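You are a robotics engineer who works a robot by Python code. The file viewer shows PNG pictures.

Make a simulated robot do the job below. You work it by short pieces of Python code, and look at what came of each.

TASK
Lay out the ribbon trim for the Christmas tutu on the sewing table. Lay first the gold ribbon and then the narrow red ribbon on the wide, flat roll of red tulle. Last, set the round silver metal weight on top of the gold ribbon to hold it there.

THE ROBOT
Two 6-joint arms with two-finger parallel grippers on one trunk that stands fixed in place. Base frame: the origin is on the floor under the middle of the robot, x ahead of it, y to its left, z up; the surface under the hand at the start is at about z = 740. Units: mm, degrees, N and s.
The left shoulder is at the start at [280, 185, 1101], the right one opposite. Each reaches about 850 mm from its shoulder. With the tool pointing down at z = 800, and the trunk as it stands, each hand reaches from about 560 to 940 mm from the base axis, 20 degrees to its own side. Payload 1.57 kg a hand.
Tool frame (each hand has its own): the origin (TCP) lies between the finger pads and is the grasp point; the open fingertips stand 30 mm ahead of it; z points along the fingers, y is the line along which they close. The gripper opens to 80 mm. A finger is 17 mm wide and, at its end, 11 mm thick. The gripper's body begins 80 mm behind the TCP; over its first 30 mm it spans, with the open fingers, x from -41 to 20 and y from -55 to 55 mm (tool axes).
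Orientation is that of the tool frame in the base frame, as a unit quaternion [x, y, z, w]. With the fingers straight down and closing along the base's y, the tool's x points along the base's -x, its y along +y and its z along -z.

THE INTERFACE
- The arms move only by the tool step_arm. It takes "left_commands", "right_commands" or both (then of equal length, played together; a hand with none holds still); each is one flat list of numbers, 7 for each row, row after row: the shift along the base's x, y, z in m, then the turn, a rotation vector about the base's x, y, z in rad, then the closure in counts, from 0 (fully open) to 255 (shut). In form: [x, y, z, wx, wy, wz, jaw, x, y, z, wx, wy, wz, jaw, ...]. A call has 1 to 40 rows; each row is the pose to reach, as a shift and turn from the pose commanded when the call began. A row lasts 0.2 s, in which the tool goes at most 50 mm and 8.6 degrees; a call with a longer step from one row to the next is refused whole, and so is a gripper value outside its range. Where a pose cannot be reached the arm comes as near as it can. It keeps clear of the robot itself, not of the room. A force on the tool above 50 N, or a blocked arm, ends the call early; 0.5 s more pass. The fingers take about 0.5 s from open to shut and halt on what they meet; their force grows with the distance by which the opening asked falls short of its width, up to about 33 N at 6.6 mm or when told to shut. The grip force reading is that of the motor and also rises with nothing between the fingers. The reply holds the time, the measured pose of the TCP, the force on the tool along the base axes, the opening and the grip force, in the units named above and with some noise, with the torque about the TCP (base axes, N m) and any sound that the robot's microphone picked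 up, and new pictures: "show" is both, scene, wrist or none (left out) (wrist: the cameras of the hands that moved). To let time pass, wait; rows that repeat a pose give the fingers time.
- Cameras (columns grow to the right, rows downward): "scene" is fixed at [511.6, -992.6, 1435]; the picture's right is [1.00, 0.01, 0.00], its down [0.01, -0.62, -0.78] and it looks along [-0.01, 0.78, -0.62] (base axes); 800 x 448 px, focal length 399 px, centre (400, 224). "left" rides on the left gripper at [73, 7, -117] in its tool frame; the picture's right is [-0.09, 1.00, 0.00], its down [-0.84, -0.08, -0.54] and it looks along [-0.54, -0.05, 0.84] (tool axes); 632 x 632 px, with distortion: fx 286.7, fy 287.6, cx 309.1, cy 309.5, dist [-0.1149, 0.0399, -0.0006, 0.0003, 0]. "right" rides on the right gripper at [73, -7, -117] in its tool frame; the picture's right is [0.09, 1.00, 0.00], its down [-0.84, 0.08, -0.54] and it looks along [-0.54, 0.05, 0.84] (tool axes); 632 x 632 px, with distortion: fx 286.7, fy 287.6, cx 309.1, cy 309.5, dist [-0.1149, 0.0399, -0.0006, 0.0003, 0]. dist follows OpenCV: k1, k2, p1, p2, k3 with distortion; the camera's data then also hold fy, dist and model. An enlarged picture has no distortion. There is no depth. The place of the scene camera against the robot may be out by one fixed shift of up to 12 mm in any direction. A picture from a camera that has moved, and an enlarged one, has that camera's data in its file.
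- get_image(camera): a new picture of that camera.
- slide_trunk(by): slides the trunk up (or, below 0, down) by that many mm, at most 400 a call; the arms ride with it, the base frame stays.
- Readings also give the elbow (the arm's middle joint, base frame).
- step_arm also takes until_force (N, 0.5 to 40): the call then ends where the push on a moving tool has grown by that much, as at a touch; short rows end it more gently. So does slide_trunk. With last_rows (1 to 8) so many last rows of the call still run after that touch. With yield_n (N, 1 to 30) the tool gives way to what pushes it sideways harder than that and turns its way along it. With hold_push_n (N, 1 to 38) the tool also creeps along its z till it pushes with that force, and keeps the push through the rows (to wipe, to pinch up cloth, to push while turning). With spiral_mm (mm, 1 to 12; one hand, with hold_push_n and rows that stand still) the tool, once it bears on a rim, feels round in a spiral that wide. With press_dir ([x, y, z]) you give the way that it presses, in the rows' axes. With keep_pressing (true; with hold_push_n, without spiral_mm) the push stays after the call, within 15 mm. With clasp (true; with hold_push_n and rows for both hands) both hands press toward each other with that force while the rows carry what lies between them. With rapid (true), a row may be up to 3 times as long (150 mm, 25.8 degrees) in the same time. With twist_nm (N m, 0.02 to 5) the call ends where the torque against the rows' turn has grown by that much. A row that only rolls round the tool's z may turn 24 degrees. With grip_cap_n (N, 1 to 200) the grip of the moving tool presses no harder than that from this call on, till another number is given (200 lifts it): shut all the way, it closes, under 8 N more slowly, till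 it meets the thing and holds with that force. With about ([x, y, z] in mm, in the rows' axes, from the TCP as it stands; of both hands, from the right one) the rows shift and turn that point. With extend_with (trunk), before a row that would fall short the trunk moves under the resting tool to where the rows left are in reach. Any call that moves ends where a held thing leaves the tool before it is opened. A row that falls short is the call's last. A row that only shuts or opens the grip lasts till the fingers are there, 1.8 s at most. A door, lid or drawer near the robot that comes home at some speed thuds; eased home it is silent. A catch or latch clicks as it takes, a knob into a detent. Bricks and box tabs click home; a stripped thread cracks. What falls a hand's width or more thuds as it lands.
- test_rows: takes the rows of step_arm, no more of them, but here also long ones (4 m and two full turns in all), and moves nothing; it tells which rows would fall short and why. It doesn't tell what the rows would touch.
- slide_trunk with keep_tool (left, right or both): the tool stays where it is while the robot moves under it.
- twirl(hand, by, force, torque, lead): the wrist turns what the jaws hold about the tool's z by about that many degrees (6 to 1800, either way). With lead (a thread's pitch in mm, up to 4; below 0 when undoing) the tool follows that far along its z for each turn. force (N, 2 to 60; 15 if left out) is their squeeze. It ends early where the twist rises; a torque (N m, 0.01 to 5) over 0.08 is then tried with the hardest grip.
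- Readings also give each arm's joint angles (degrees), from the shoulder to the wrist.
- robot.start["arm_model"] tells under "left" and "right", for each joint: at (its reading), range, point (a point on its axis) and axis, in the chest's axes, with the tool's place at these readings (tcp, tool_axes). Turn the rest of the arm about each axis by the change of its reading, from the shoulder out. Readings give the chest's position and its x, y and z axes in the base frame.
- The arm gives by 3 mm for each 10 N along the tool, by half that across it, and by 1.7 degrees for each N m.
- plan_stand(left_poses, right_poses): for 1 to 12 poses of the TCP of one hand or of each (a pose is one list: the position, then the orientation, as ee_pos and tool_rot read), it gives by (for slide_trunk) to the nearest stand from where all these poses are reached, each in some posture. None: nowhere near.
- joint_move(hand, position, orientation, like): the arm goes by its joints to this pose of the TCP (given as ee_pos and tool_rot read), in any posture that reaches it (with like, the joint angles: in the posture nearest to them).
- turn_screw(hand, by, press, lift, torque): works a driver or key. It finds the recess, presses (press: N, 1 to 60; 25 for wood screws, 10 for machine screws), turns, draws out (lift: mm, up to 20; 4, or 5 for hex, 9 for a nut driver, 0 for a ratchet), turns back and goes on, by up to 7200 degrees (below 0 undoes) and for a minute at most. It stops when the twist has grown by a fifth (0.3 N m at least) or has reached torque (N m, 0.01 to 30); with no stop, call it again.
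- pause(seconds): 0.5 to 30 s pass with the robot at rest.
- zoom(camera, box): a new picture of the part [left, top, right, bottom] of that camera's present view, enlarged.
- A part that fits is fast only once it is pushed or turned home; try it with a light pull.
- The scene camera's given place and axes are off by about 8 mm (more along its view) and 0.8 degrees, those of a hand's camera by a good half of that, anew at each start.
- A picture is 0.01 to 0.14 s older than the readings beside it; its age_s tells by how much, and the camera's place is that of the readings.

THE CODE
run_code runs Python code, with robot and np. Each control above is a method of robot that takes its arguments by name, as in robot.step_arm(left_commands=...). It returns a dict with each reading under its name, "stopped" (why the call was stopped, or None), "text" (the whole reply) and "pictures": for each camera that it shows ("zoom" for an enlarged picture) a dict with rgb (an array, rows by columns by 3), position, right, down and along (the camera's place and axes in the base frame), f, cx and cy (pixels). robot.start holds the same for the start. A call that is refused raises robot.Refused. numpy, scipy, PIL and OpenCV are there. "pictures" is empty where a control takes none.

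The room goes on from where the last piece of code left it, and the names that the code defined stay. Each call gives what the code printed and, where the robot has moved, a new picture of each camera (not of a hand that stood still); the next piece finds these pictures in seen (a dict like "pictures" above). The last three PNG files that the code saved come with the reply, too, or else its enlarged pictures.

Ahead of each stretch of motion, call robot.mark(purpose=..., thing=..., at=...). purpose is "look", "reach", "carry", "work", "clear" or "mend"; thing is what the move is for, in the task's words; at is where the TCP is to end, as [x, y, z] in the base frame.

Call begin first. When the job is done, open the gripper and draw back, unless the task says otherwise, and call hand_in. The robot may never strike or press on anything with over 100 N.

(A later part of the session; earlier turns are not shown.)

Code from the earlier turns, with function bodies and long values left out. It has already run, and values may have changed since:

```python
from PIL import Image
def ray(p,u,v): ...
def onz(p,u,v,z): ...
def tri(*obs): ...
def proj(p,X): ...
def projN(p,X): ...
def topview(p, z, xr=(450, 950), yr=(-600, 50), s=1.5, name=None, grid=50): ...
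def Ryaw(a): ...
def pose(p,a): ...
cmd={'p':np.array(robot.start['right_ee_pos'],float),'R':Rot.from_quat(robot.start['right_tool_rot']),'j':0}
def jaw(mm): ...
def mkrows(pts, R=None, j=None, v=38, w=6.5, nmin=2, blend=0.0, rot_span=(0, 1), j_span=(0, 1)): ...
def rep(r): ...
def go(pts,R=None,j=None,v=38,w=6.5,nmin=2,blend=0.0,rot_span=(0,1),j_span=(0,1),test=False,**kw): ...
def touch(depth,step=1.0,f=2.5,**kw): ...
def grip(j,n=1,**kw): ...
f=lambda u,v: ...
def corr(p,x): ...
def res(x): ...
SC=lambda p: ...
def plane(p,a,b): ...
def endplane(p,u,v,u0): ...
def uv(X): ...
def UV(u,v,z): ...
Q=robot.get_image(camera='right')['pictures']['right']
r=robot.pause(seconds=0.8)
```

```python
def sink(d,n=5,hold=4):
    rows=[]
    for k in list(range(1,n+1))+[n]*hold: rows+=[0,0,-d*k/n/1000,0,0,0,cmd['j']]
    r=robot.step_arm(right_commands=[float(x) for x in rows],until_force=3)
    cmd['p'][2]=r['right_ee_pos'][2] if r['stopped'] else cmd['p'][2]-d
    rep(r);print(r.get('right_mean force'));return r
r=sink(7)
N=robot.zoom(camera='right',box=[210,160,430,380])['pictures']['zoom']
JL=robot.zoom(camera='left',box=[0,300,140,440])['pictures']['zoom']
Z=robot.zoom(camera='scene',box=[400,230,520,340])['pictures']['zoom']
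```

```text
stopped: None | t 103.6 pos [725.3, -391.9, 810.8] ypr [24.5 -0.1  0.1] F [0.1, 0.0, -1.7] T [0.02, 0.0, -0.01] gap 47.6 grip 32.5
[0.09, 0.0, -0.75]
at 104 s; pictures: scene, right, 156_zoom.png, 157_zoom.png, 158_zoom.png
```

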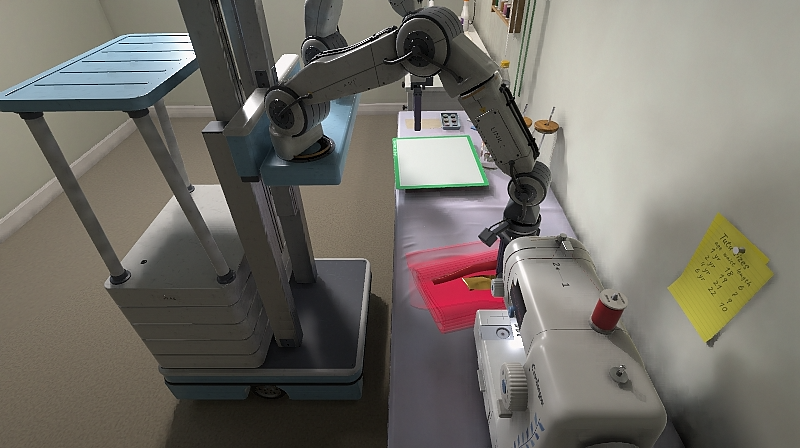

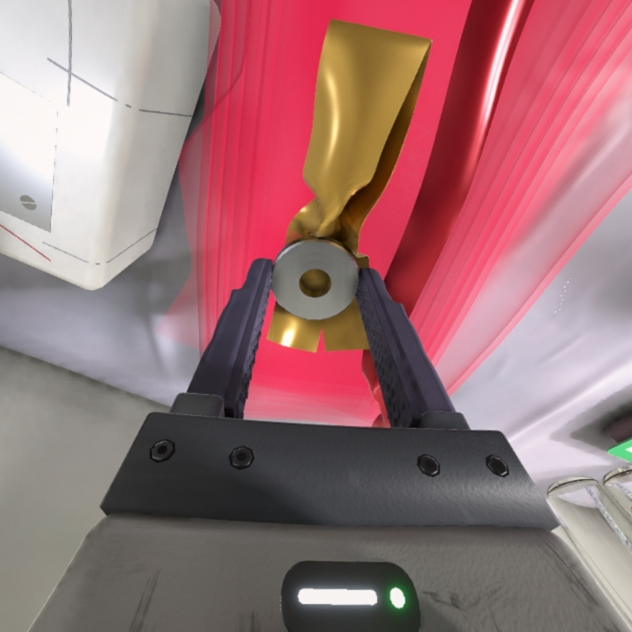

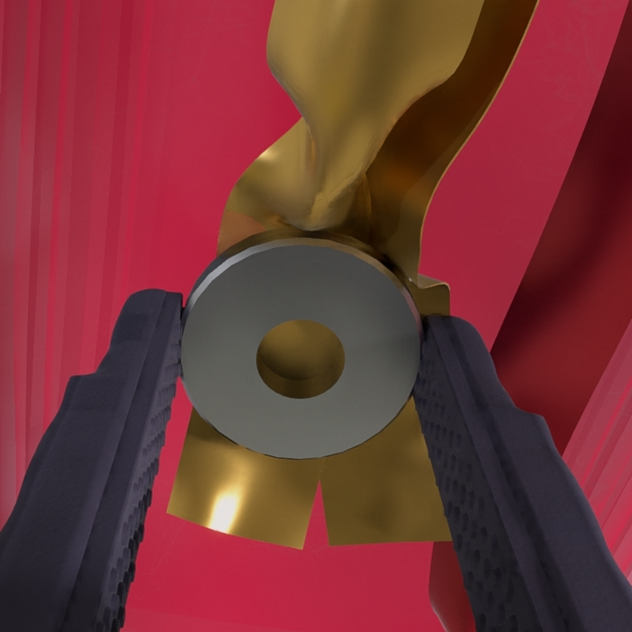

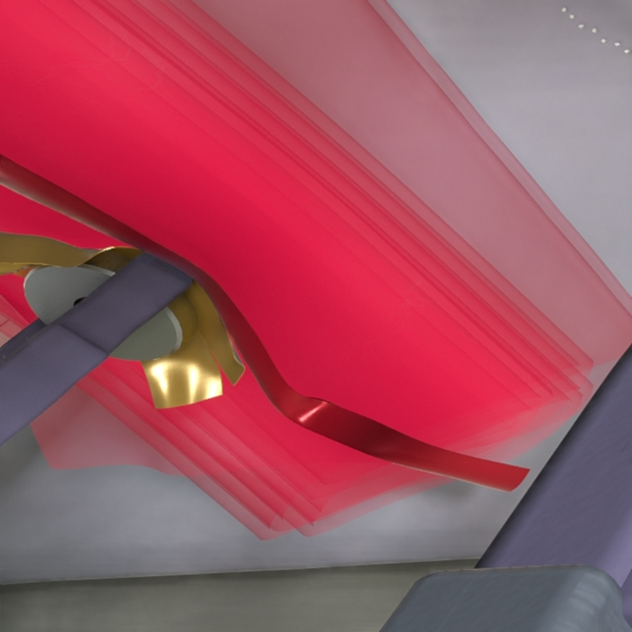

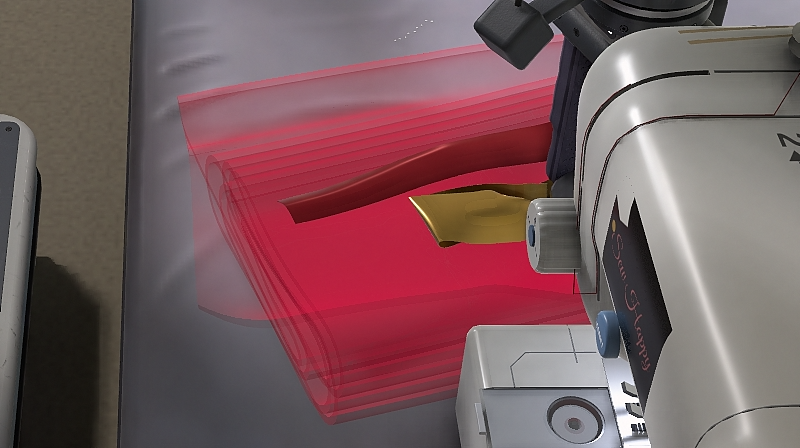

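```python
r=sink(15,n=9)
JL=robot.zoom(camera='left',box=[0,300,140,440])['pictures']['zoom']
Z=robot.zoom(camera='scene',box=[400,230,520,340])['pictures']['zoom']
```

```text
stopped: None | t 106.4 pos [725.2, -392.7, 797.8] ypr [24.5 -0.1  0.1] F [-0.7, -0.4, 1.0] T [-0.01, 0.06, -0.02] gap 47.6 grip 32.6
[-0.07, 0.23, 2.01]
at 106 s; pictures: scene, right, 161_zoom.png, 162_zoom.png
```

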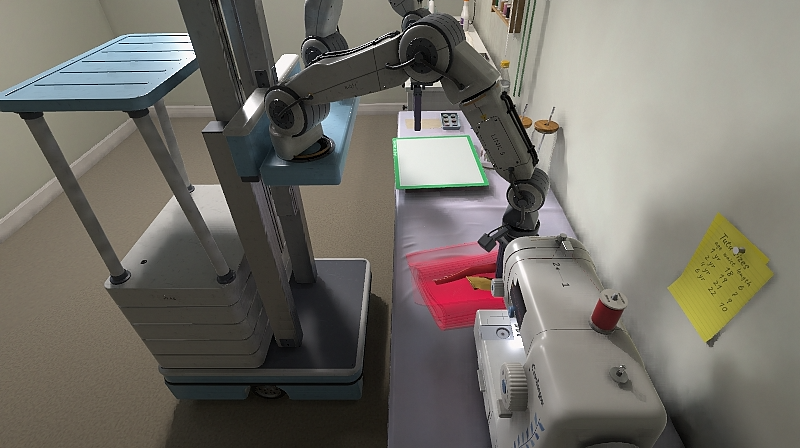

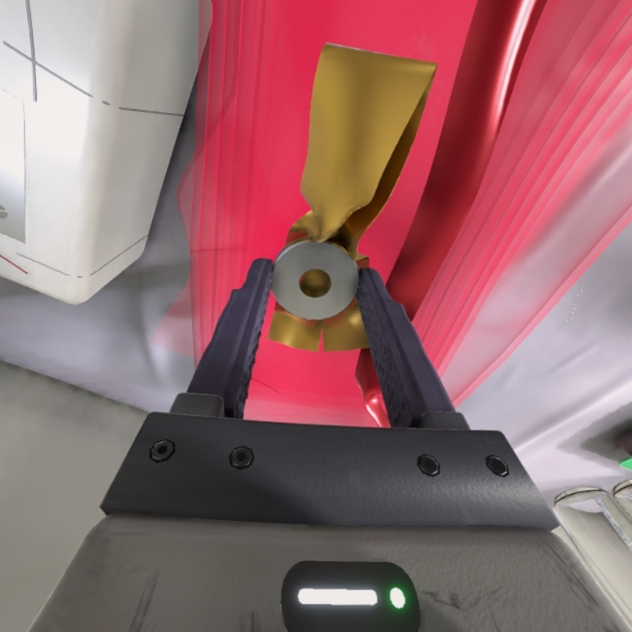

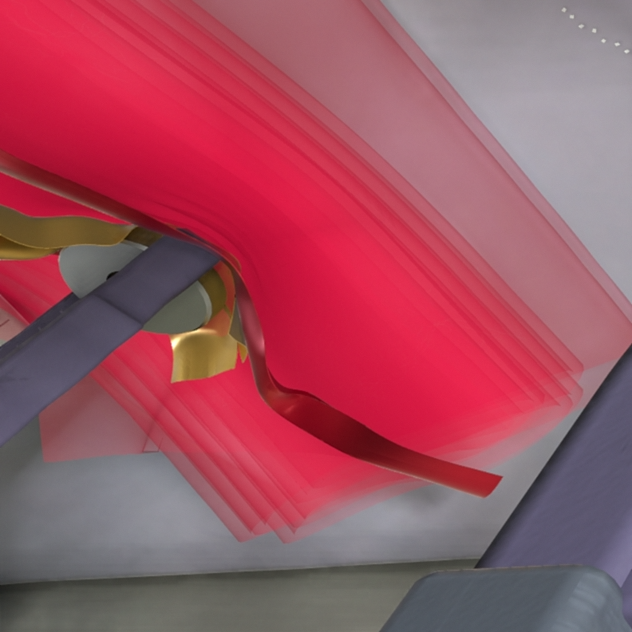

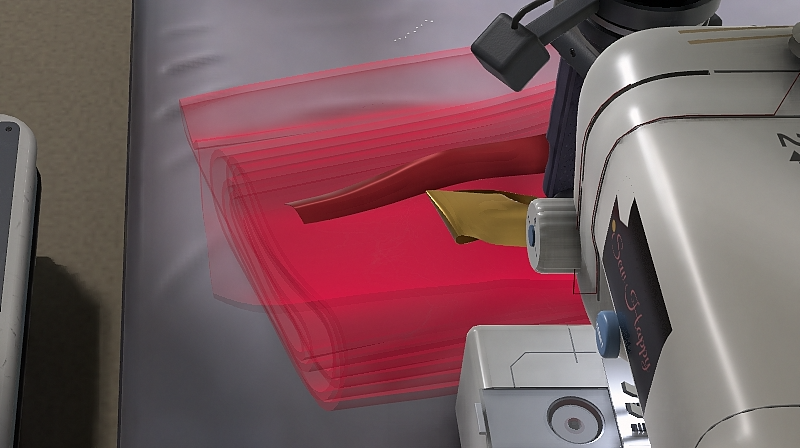

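```python
robot.mark(purpose='clear',thing='round silver metal weight',at=[725,-392,870])
rows=[]
for dz,j in [(4,255),(8,255),(8,jaw(58)),(8,jaw(58))]: rows+=[0,0,dz/1000,0,0,0,float(j)]
r=robot.step_arm(right_commands=rows,show='wrist');cmd['j']=jaw(58);cmd['p'][2]+=8;rep(r)
Image.fromarray(r['pictures']['right']['rgb']).save('open.png')
r=go([cmd['p']+[0,0,66]],v=10)
N=robot.zoom(camera='right',box=[190,100,440,350])['pictures']['zoom']
JL=robot.zoom(camera='left',box=[0,300,140,440])['pictures']['zoom']
Image.fromarray(N['rgb']).save('n.png');Image.fromarray(JL['rgb']).save('jl.png')
```

```text
stopped: None | t 107.5 pos [724.3, -391.8, 803.9] ypr [23.9  0.1  0.1] F [0.1, -0.4, 1.0] T [0.02, 0.03, -0.02] gap 57.7 grip 0.1
stopped: None | t 109.8 pos [724.2, -389.4, 868.7] ypr [23.9  0.   0.1] F [-0.5, 0.4, -0.3] T [0.02, -0.01, 0.02] gap 57.7 grip 0.1
at 110 s; pictures: scene, right, open.png, n.png, jl.png
```

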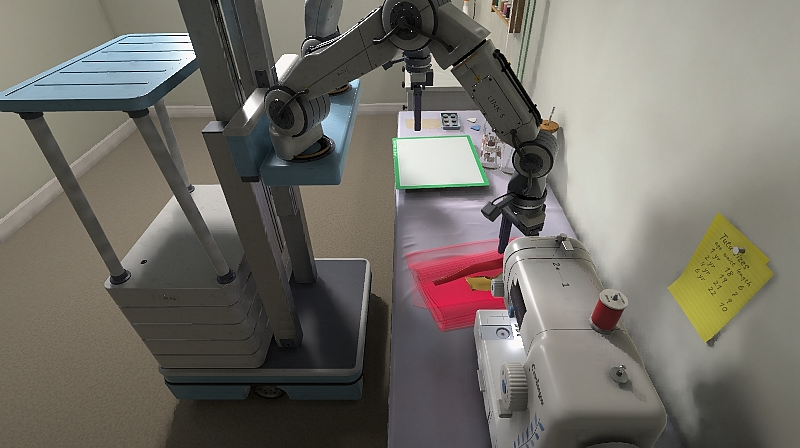

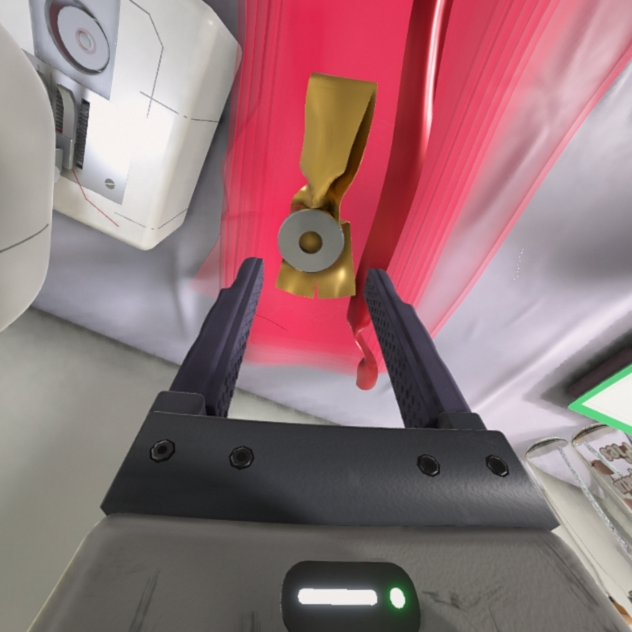

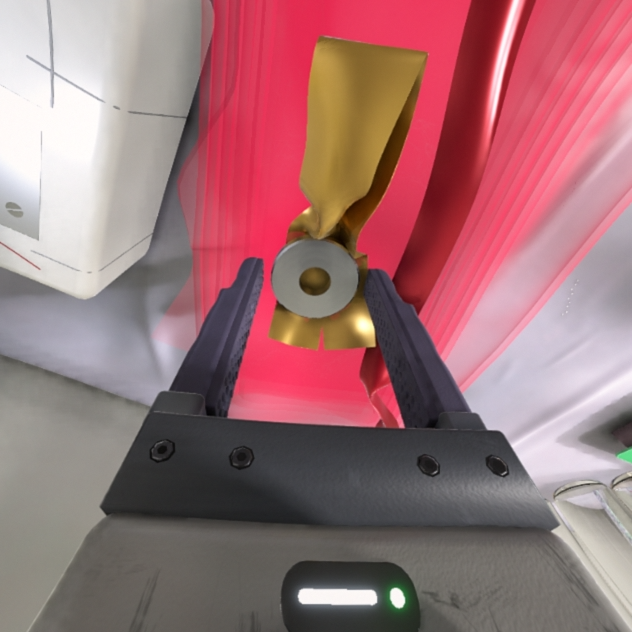

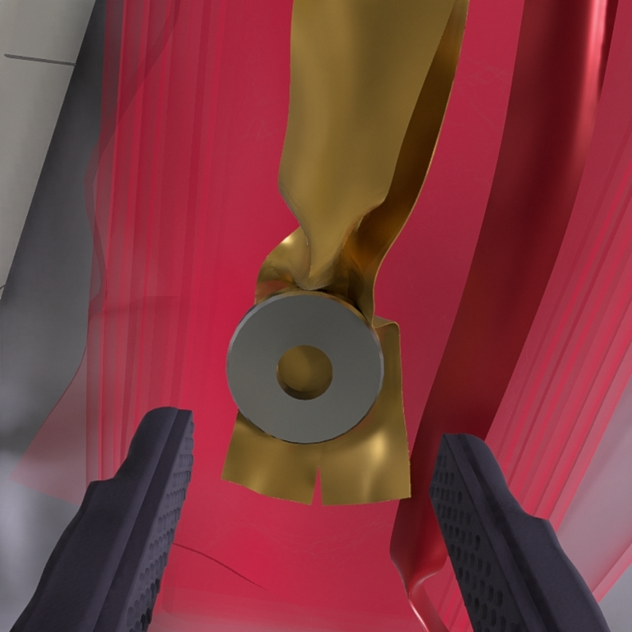

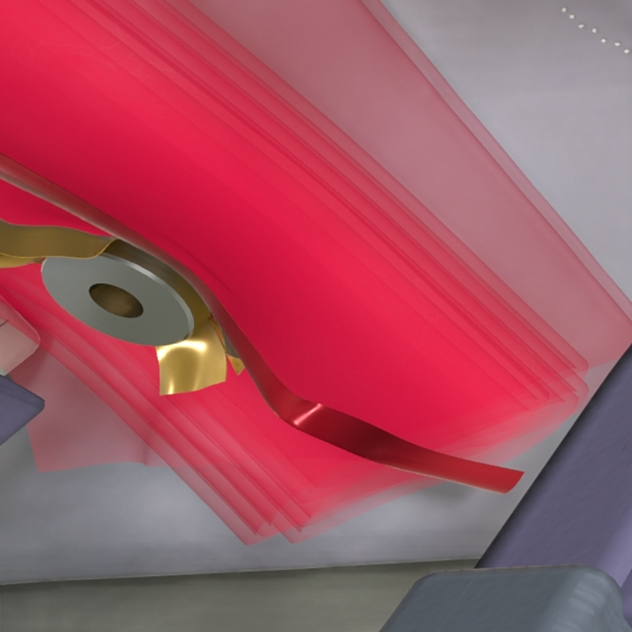

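```python
robot.mark(purpose='clear',thing='round silver metal weight',at=[620,-370,1000])
r=go([(620,-370,1000)],Ryaw(15),j=0,v=32)
Fn=robot.zoom(camera='right',box=[170,70,430,350])['pictures']['zoom']
Z=robot.zoom(camera='scene',box=[395,225,525,345])['pictures']['zoom']
Q=robot.get_image(camera='right')['pictures']['right']
topview(Q,795,xr=(480,900),yr=(-560,-200),s=2,name='tq.png')
Image.fromarray(Fn['rgb']).save('n.png');Image.fromarray(Z['rgb']).save('z.png')
```

```text
stopped: None | t 111.8 pos [621.7, -369.3, 1000.2] ypr [15.1  0.1 -0.1] F [0.5, -0.1, 1.5] T [0.03, -0.01, 0.01] gap 77.7 grip 0.1
at 112 s; pictures: scene, right, tq.png, n.png, z.png
```

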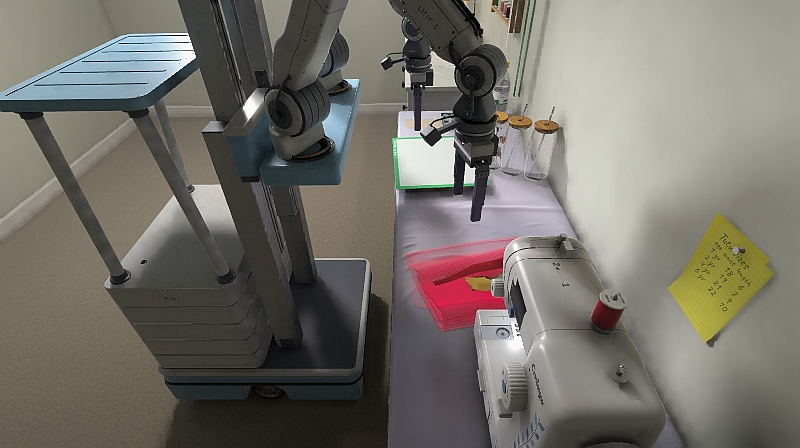

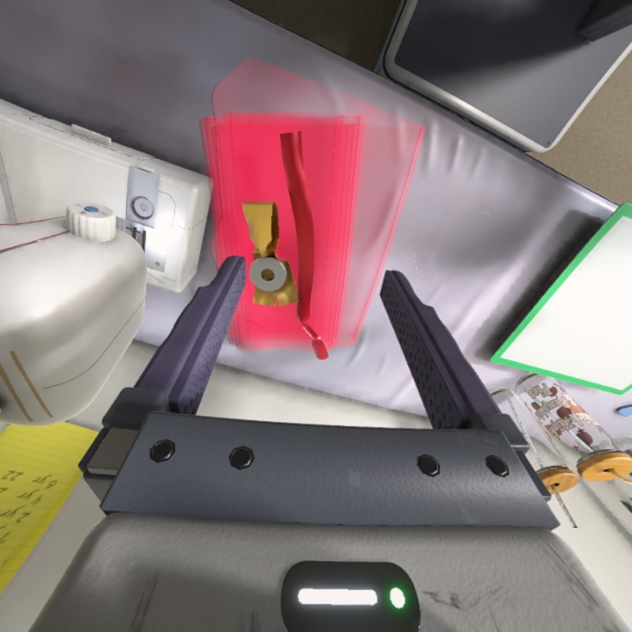

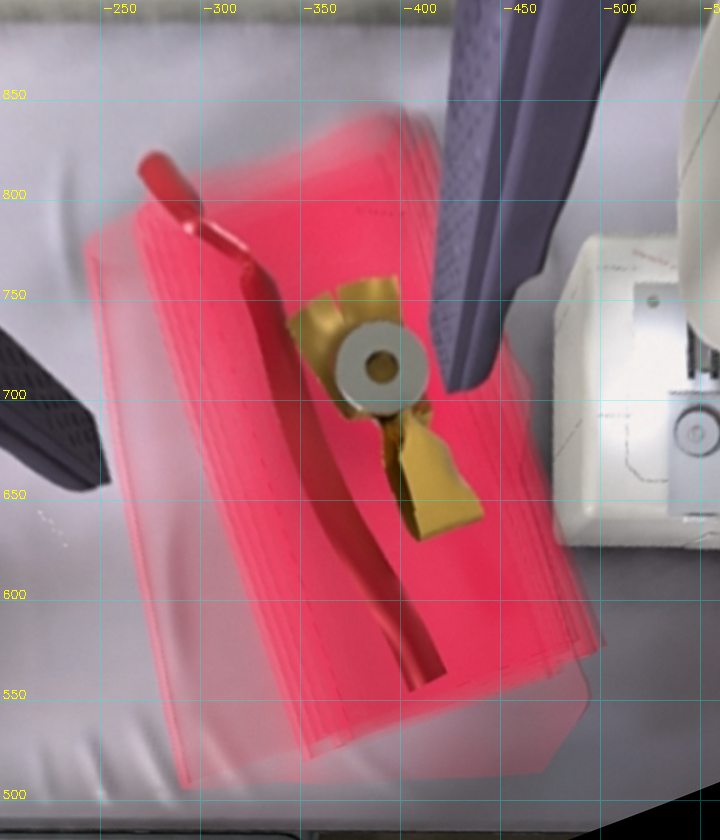

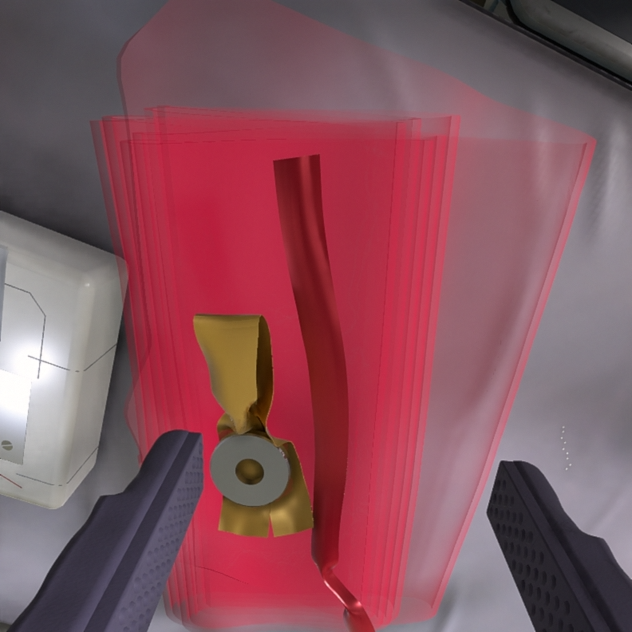

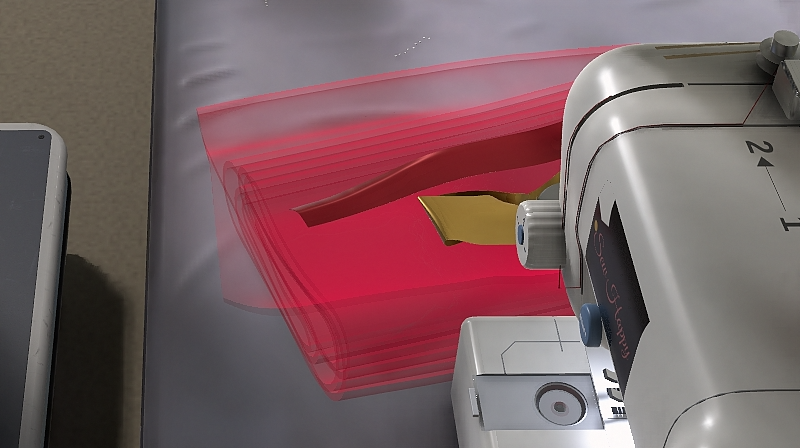

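Request:
hand_in()

```text
Handed in.
```

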